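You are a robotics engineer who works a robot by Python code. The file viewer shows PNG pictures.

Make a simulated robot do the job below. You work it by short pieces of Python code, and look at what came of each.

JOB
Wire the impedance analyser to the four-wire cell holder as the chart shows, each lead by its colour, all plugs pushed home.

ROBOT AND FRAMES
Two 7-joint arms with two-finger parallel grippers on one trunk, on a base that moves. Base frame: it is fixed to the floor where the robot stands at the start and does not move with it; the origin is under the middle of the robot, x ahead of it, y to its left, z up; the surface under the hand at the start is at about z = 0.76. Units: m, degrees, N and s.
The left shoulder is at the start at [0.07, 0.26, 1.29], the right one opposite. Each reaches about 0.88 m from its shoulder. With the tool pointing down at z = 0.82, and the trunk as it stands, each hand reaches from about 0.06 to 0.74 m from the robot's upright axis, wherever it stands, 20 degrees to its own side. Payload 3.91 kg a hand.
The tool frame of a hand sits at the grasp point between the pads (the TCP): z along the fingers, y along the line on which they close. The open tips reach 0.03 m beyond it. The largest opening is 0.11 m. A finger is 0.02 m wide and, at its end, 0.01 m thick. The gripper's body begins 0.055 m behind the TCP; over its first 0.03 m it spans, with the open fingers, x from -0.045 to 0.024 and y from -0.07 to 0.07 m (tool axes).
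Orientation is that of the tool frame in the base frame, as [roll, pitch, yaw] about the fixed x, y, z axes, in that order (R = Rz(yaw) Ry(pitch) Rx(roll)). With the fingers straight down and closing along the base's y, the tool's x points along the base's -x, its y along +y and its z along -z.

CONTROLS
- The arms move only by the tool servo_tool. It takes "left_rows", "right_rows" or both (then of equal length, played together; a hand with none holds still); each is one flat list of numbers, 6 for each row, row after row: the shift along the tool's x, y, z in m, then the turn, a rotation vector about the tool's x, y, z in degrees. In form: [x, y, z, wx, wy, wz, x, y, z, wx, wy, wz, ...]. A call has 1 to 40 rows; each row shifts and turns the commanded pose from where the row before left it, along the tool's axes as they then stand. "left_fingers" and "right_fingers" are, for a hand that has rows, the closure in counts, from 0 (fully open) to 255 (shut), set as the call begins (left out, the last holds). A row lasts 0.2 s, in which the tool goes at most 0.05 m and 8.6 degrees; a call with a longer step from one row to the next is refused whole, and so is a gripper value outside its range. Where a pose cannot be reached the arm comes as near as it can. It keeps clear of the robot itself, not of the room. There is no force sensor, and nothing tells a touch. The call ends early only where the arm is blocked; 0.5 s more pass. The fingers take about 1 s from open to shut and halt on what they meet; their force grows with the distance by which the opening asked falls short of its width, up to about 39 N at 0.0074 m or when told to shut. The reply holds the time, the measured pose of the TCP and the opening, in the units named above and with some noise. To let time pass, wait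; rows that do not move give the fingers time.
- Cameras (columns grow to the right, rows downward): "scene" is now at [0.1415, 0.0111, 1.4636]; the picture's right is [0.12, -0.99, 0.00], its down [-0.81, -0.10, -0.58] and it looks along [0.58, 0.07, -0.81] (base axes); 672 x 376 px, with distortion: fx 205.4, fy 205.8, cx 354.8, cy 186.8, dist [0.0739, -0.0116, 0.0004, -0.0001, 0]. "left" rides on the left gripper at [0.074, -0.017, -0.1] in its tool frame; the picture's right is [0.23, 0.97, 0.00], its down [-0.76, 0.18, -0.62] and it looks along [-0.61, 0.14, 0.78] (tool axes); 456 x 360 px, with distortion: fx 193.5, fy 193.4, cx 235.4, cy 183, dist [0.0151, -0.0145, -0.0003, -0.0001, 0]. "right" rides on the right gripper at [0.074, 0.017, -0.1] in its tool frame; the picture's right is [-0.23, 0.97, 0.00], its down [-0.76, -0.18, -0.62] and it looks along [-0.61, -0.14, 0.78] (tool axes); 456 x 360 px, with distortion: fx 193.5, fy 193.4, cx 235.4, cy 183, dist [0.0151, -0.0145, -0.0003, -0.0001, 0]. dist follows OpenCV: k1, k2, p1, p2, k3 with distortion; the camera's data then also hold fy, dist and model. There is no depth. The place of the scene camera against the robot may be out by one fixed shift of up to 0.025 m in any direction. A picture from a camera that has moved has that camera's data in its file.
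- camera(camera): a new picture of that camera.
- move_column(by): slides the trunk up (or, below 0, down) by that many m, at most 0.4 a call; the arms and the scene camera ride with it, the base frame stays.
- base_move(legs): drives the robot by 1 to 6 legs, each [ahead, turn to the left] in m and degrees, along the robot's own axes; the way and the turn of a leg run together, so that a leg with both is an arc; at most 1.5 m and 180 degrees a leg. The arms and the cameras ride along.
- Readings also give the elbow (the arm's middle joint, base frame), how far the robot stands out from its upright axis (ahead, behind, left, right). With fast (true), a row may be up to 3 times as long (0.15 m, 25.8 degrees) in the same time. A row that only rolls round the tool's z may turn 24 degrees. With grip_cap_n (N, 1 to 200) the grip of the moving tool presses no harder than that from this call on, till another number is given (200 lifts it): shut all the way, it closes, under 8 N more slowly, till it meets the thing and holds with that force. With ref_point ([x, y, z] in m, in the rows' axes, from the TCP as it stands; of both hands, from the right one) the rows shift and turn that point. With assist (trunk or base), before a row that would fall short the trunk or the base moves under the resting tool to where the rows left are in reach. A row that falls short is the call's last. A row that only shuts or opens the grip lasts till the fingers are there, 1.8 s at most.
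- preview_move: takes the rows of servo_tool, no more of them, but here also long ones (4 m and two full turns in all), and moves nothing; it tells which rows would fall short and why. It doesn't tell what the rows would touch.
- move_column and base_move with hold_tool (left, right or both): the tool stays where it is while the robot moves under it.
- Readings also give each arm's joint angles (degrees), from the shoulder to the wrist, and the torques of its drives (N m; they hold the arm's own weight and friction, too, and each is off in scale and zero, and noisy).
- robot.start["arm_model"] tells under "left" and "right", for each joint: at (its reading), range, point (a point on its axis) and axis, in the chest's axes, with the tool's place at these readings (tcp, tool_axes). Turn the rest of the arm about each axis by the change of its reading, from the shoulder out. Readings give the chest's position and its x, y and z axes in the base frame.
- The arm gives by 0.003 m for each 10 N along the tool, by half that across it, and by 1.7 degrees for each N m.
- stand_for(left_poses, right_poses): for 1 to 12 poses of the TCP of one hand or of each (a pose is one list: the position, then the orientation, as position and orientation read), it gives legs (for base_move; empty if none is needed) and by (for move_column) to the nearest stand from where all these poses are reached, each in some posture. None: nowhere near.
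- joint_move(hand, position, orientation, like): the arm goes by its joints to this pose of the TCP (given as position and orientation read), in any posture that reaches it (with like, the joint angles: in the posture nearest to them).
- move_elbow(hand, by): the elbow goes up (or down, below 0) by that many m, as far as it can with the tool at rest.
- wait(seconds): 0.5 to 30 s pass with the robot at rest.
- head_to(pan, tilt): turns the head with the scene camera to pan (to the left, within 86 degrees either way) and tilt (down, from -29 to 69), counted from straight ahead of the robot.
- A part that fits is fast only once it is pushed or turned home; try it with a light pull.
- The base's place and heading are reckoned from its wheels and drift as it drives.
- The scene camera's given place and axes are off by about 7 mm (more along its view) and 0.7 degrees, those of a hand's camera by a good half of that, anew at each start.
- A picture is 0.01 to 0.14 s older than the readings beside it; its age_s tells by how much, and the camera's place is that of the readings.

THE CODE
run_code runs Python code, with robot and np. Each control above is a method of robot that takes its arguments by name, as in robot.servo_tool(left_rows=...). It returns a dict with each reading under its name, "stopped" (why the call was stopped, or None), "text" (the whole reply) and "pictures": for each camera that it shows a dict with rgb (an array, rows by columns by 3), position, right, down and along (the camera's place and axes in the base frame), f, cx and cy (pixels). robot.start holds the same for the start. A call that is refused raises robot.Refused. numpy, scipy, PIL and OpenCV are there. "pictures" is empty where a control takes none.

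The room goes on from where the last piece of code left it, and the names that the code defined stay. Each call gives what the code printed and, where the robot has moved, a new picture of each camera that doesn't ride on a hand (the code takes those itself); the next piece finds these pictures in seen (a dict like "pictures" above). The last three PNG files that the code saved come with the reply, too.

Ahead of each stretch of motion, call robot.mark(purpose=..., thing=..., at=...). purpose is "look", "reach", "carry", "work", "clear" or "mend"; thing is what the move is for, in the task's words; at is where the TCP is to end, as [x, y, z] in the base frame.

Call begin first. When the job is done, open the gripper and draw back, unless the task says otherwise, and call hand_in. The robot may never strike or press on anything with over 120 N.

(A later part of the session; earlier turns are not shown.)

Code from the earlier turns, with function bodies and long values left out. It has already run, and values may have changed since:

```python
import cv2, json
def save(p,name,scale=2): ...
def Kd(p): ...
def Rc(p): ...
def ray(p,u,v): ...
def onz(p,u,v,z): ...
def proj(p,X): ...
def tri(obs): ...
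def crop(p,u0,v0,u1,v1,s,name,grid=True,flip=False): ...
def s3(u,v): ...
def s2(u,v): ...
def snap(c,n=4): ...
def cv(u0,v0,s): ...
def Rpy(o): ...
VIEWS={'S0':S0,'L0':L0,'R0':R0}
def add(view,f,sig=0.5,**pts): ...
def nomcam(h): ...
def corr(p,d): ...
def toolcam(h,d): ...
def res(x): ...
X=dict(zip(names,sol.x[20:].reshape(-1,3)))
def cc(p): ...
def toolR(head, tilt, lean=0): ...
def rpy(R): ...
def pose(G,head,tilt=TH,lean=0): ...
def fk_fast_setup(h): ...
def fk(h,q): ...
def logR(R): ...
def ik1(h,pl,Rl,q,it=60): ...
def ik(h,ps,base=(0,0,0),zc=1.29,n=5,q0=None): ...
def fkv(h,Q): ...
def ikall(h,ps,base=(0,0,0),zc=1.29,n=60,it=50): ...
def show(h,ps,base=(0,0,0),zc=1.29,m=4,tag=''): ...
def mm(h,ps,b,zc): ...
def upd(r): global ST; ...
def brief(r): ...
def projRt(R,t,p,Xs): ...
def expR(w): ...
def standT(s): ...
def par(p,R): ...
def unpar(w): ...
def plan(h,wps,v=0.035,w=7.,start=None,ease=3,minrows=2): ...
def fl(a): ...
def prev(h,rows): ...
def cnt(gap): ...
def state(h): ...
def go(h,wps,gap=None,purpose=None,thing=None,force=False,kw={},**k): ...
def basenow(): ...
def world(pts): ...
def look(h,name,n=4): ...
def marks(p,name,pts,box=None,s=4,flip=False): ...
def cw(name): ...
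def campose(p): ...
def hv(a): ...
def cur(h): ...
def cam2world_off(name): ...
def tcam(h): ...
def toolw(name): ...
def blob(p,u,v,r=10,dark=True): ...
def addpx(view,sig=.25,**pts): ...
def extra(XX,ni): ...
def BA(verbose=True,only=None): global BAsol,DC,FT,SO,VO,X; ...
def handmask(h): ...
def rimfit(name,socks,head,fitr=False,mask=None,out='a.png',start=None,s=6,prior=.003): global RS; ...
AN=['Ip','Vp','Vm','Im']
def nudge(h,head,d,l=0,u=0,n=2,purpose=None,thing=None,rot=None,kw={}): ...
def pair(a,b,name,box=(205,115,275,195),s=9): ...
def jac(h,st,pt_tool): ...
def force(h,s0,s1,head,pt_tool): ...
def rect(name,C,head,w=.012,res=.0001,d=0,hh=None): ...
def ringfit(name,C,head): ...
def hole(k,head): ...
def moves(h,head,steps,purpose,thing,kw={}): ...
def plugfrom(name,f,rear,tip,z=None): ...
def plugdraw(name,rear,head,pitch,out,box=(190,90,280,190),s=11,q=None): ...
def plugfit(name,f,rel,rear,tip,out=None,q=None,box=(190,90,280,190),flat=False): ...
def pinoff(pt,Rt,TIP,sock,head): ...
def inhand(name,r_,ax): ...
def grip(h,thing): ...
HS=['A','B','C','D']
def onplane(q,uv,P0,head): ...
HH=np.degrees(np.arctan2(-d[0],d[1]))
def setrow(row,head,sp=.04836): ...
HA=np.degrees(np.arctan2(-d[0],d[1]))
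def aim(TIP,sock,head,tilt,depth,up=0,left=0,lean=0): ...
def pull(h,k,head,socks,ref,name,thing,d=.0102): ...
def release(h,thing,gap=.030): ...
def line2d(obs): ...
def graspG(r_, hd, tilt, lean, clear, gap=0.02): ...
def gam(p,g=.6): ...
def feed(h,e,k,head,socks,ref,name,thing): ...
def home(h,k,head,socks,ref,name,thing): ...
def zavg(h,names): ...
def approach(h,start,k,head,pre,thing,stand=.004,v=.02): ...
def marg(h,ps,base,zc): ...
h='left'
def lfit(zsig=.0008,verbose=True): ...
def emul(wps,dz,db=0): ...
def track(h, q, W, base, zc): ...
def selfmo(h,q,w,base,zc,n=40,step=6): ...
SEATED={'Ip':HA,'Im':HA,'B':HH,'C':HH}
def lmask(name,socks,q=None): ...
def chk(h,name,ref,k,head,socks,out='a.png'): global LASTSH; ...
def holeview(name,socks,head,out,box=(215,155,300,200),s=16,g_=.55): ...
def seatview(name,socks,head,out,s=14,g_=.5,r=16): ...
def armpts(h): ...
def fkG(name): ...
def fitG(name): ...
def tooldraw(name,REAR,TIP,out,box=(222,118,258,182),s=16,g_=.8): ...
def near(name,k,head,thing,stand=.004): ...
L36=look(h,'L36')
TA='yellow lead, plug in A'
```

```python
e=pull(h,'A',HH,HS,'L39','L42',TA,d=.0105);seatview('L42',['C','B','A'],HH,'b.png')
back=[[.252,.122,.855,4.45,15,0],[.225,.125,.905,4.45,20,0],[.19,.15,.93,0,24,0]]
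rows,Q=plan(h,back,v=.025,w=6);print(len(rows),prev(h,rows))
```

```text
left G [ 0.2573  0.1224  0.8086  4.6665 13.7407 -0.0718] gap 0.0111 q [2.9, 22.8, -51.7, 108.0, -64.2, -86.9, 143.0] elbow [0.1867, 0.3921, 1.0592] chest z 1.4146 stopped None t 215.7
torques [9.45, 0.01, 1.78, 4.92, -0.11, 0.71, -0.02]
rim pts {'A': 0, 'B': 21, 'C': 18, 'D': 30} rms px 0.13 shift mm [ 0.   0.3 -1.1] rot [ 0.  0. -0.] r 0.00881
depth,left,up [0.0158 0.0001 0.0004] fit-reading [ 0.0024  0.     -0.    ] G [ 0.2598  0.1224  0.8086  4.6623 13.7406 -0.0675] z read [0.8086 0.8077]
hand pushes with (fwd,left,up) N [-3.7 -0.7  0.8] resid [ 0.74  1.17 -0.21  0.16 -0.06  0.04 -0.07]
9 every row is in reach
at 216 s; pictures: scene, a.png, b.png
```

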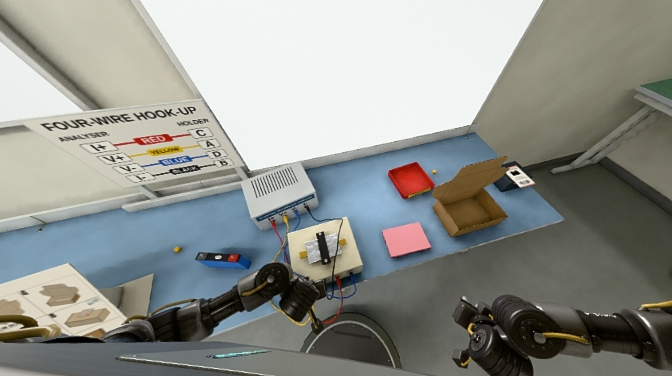

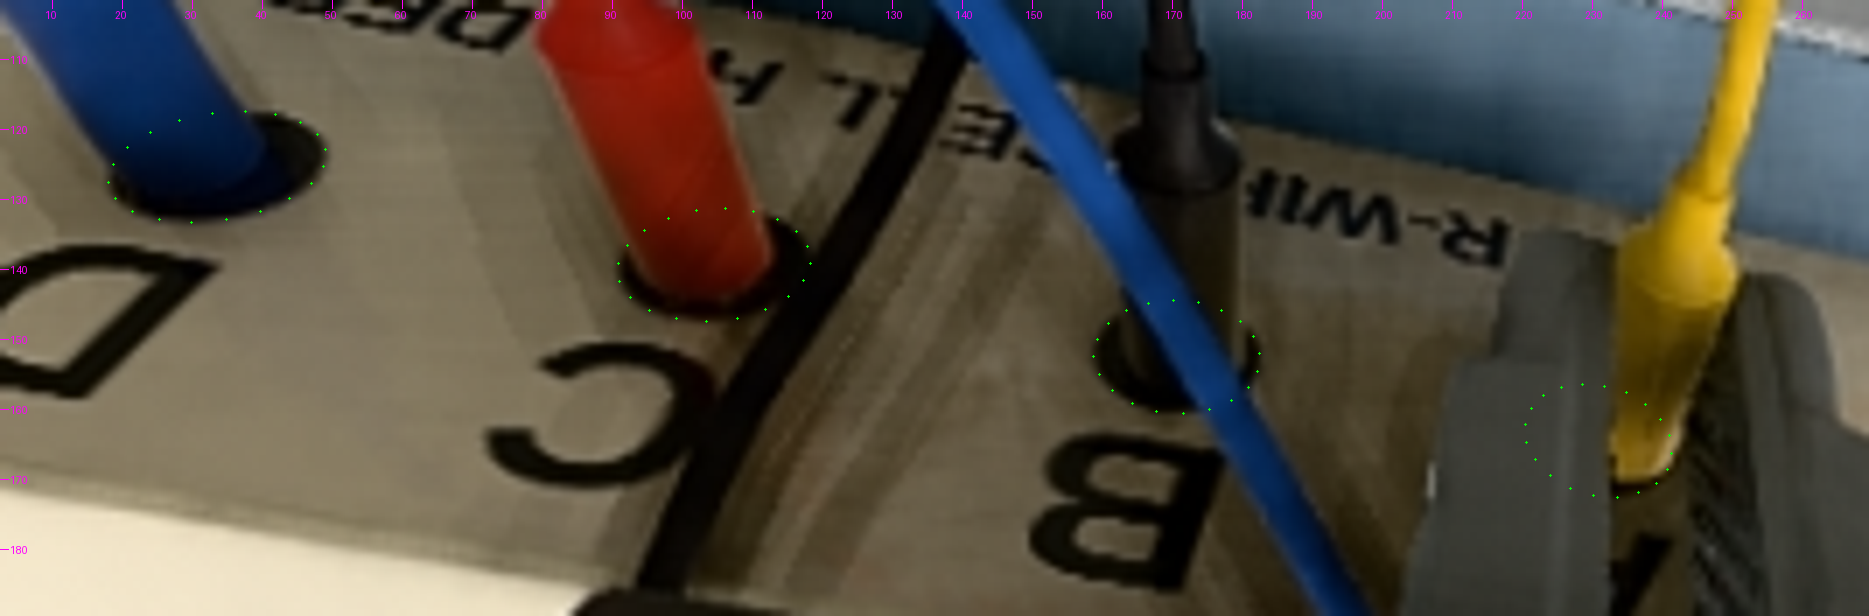

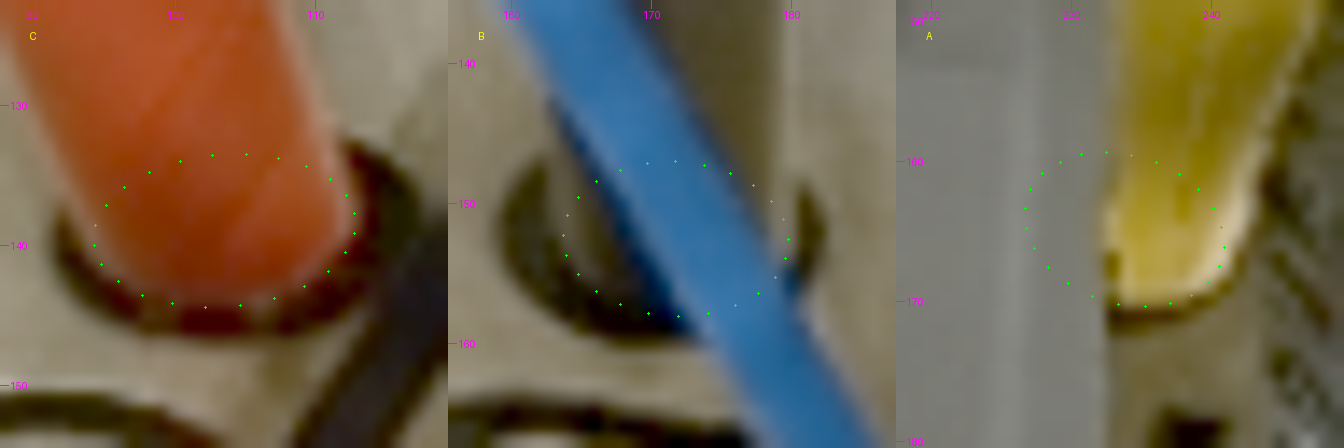

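```python
b1=[[.252,.122,.85,4.45,14,0],[.235,.125,.885,4.45,16,0]];b2=[[.195,.20,.945,-8,24,0]]
rows,Q=plan(h,b1+b2,v=.025,w=6);t=prev(h,rows);print(t)
if 'every' in t:
    release(h,TA,gap=.026);SEATED['A']=HH
    go(h,b1,purpose='clear',thing=TA,v=.025,w=6,ease=2)
    L43=look(h,'L43')
    rows,Q=plan(h,b2,v=.025,w=6,ease=2);robot.mark(purpose='clear',thing='wired analyser and holder',at=fl(unpar(Q[-1])[0]))
    upd(robot.servo_tool(left_rows=fl(rows),left_fingers=0,right_rows=[0.]*(6*len(rows)),right_fingers=0));state(h);state('right')
    L44=look(h,'L44');S26=look('scene','S26')
    crop(gam(L43,.7),60,40,330,200,5,'a.png');save(gam(L44,.8),'b.png',3);crop(gam(S26,.8),150,150,400,340,5,'c.png')
```

```text
every row is in reach
left G [ 0.2559  0.123   0.8078  4.4143 13.777   0.0183] gap 0.026 q [3.3, 23.0, -52.5, 108.0, -64.0, -86.8, 143.3] elbow [0.1885, 0.3867, 1.0581] chest z 1.4148 stopped None t 216.2
5 rows
left G [ 0.2334  0.1242  0.8842  4.2842 15.83    0.0365] gap 0.026 q [-17.2, 9.6, -26.0, 125.5, -62.9, -103.1, 113.5] elbow [0.0496, 0.3662, 1.0493] chest z 1.4152 stopped None t 217.7
left G [ 0.1968  0.2012  0.9445 -8.0851 24.1989  0.1338] gap 0.1103 q [-4.9, 39.3, -64.2, 143.6, -46.1, -107.5, 126.8] elbow [0.17, 0.4987, 1.1023] chest z 1.4152 stopped None t 220.7
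right G [  0.1036  -0.3387   0.9061 -45.2364  34.9274   0.1299] gap 0.1095 q [38.4, 50.7, -106.0, 130.3, -48.7, -95.0, 171.1] elbow [-0.0186, -0.5132, 1.2046] chest z 1.4152 stopped None t 220.7
at 221 s; pictures: scene, a.png, b.png, c.png
```

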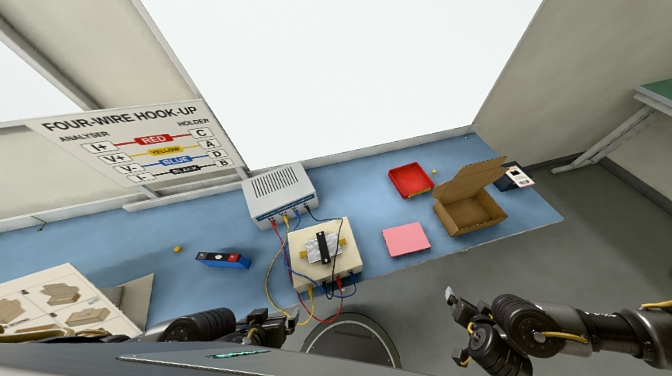

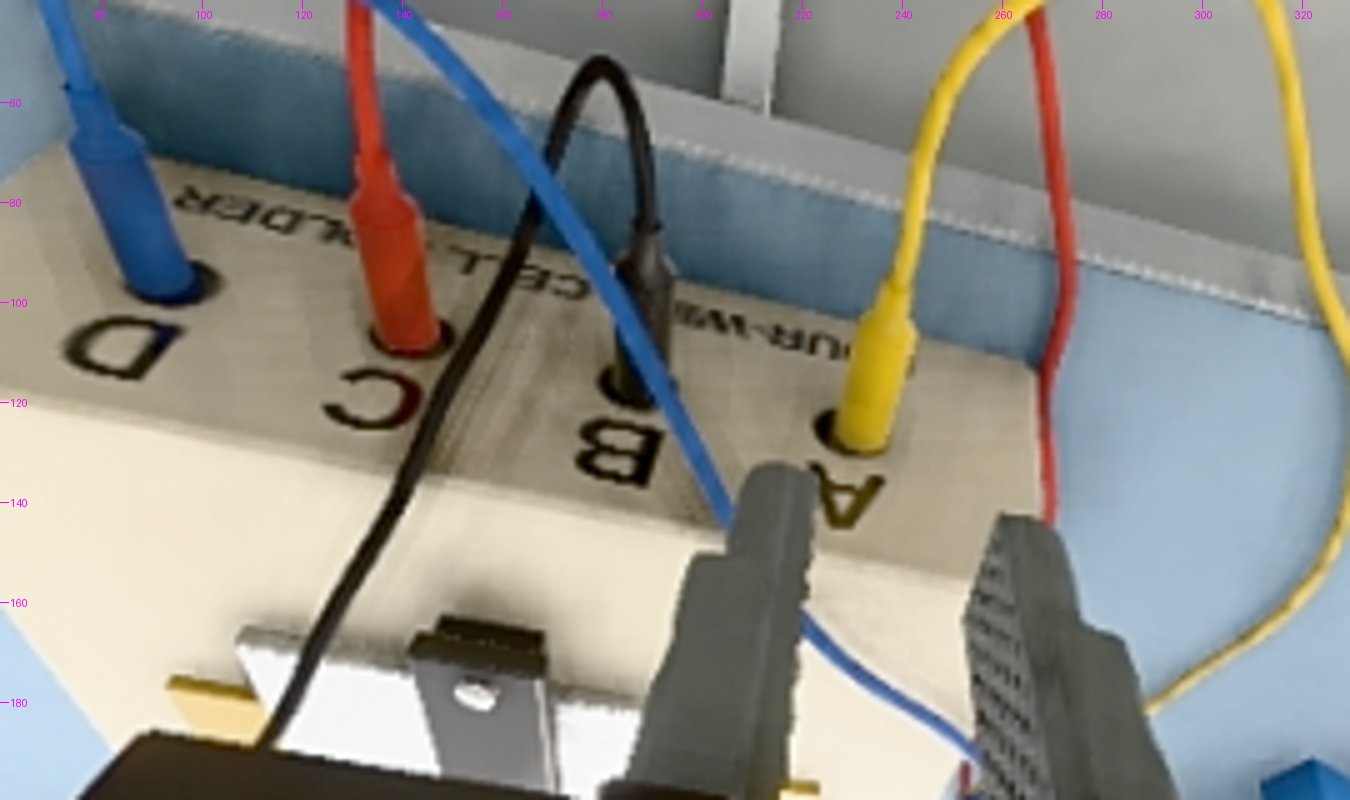

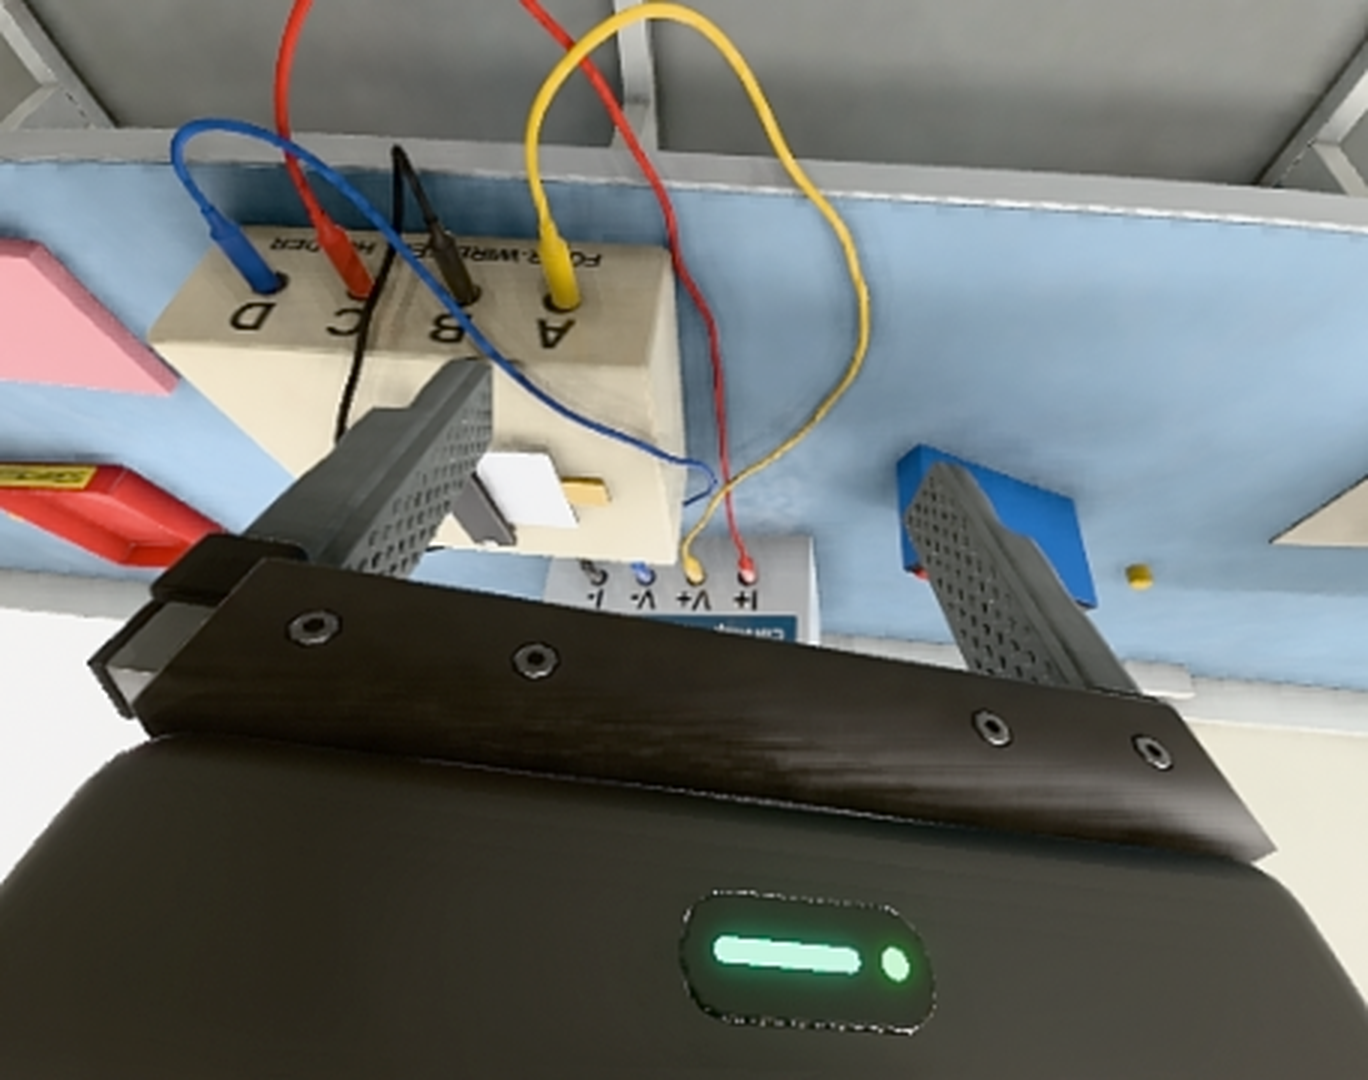

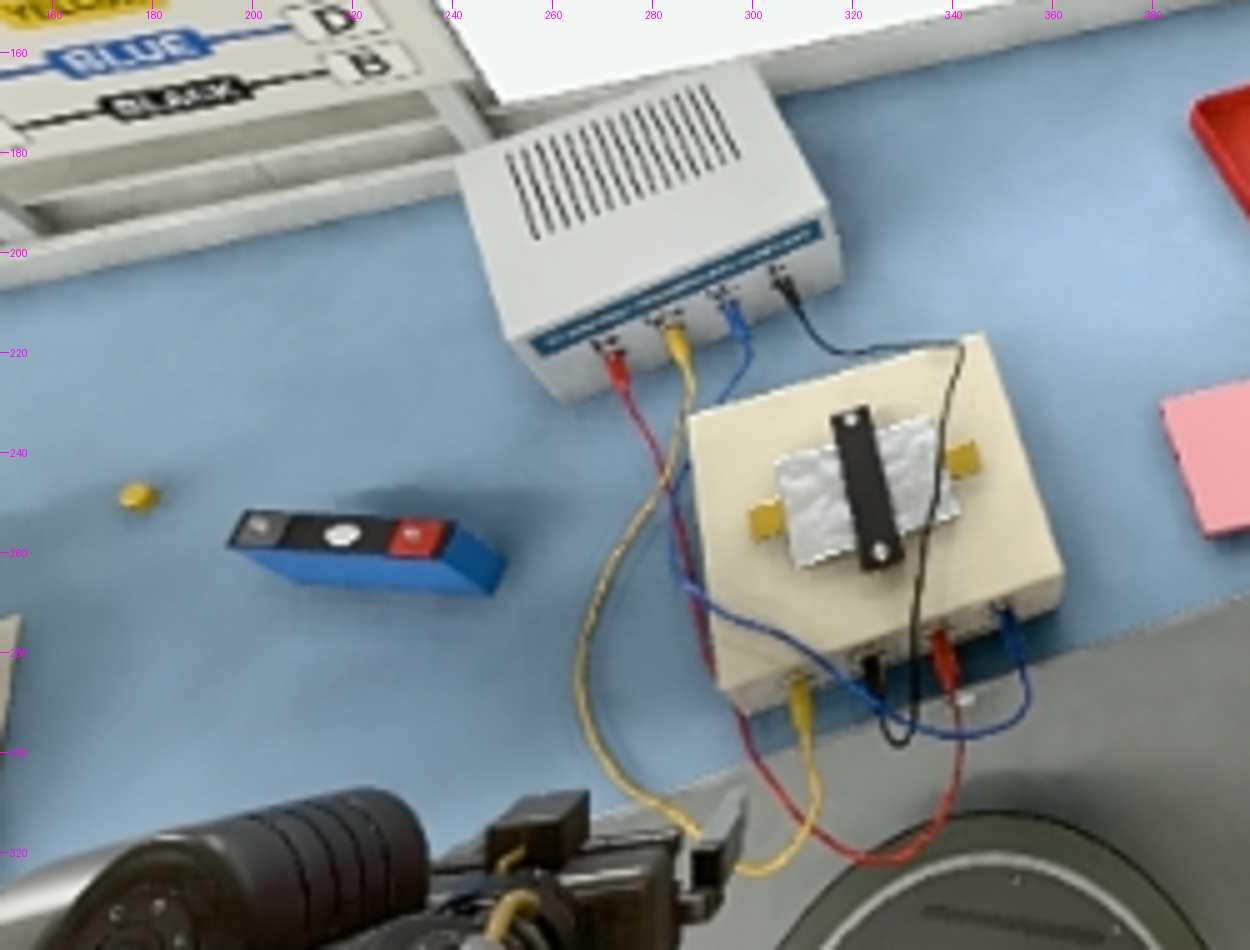

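```python
nomask=np.zeros((360,456),bool)
def plugmask(name,socks):
    p=VIEWS[name];q=cw(name);m=np.zeros((360,456),np.uint8);an=np.linspace(0,2*np.pi,24)
    for k in socks:
        hd_=SEATED[k];c=np.outer(np.cos(an),hv(hd_+90))+np.outer(np.sin(an),[0,0,1.]);H=hole(k,hd_)
        uv=projRt(Rc(q),q['position'],p,np.r_[H-hv(hd_)*.004+c*.0062,H-hv(hd_)*.03+c*.007]);cv2.fillConvexPoly(m,cv2.convexHull(np.round(uv).astype(np.int32)),1)
    return m>0
for nm,socks,hd_,out in[('L43',HS,HH,'a.png'),('L37',AN,HA,'b.png')]:
    q=cw(nm);q['position']=q['position']+[.002,0,.001];rimfit(nm,socks,hd_,mask=plugmask(nm,socks),start=q,out=out);seatview(nm,socks[::-1],hd_,out,s=12,r=14)
q=cw('S26');d=np.mean([onz(q,*cv(150,150,5)(*uv),X[k][2])-X[k] for k,uv in[('scb',(851,419)),('scf',(881,551))]],0);print('scene offset',d)
marks(S26,'c.png',{k:X[k]+d for k in['cap','cap2','disc','tr','tb','stand','p1','p2','p3','p4','tray1','tray2','boxb','boxc','vent','hbl','hbr','hfl','hfr']},box=(130,140,560,320),s=3)
```

```text
rim pts {'A': 14, 'B': 0, 'C': 10, 'D': 22} rms px 0.16 shift mm [-0.9 -0.3  2.1] rot [-0.02 -0.02  0.03] r 0.00847
rim pts {'Ip': 14, 'Vp': 17, 'Vm': 20, 'Im': 25} rms px 0.15 shift mm [-1.1 -2.2 -0.9] rot [-0.05 -0.01  0.01] r 0.0085
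scene offset [-0.0088 -0.0001  0.    ]
at 221 s; pictures: a.png, b.png, c.png
```

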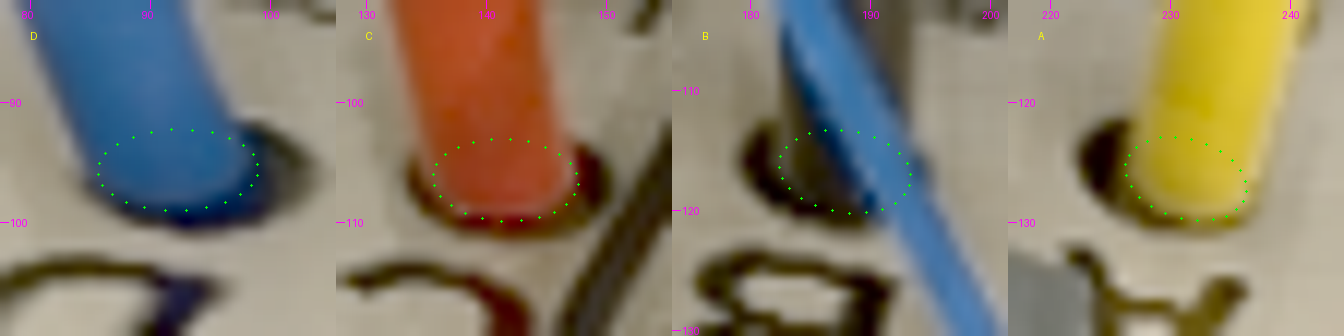

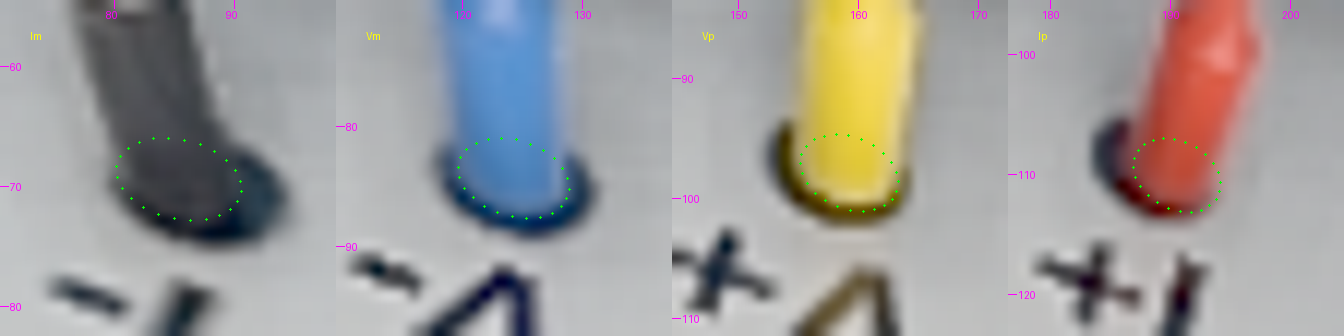

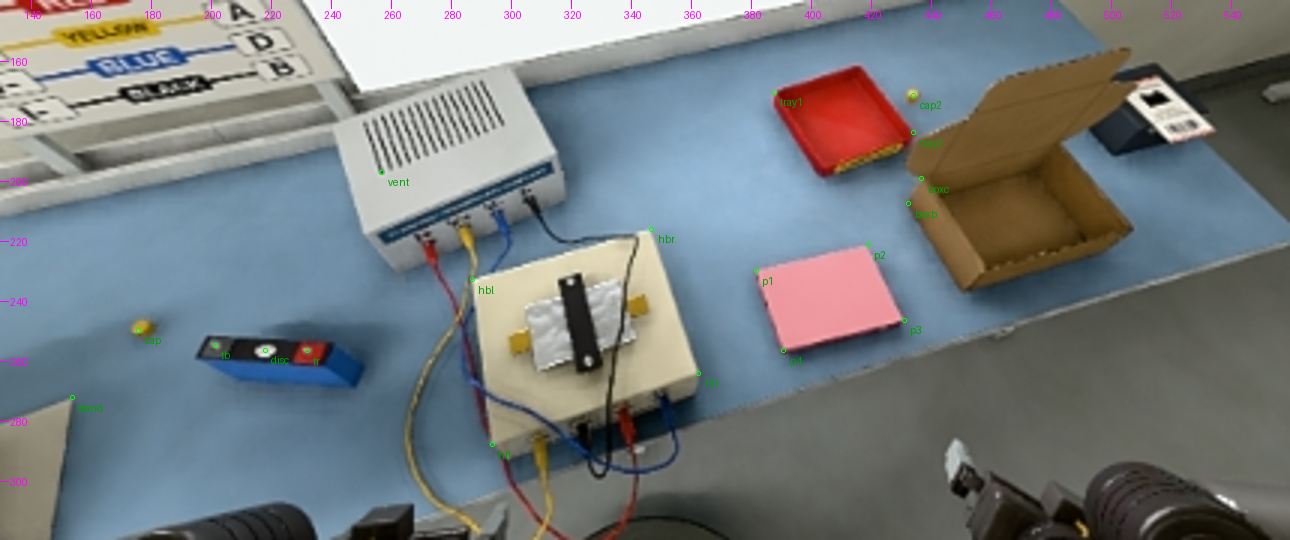

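Request:
hand_in()

```text
Handed in.
```

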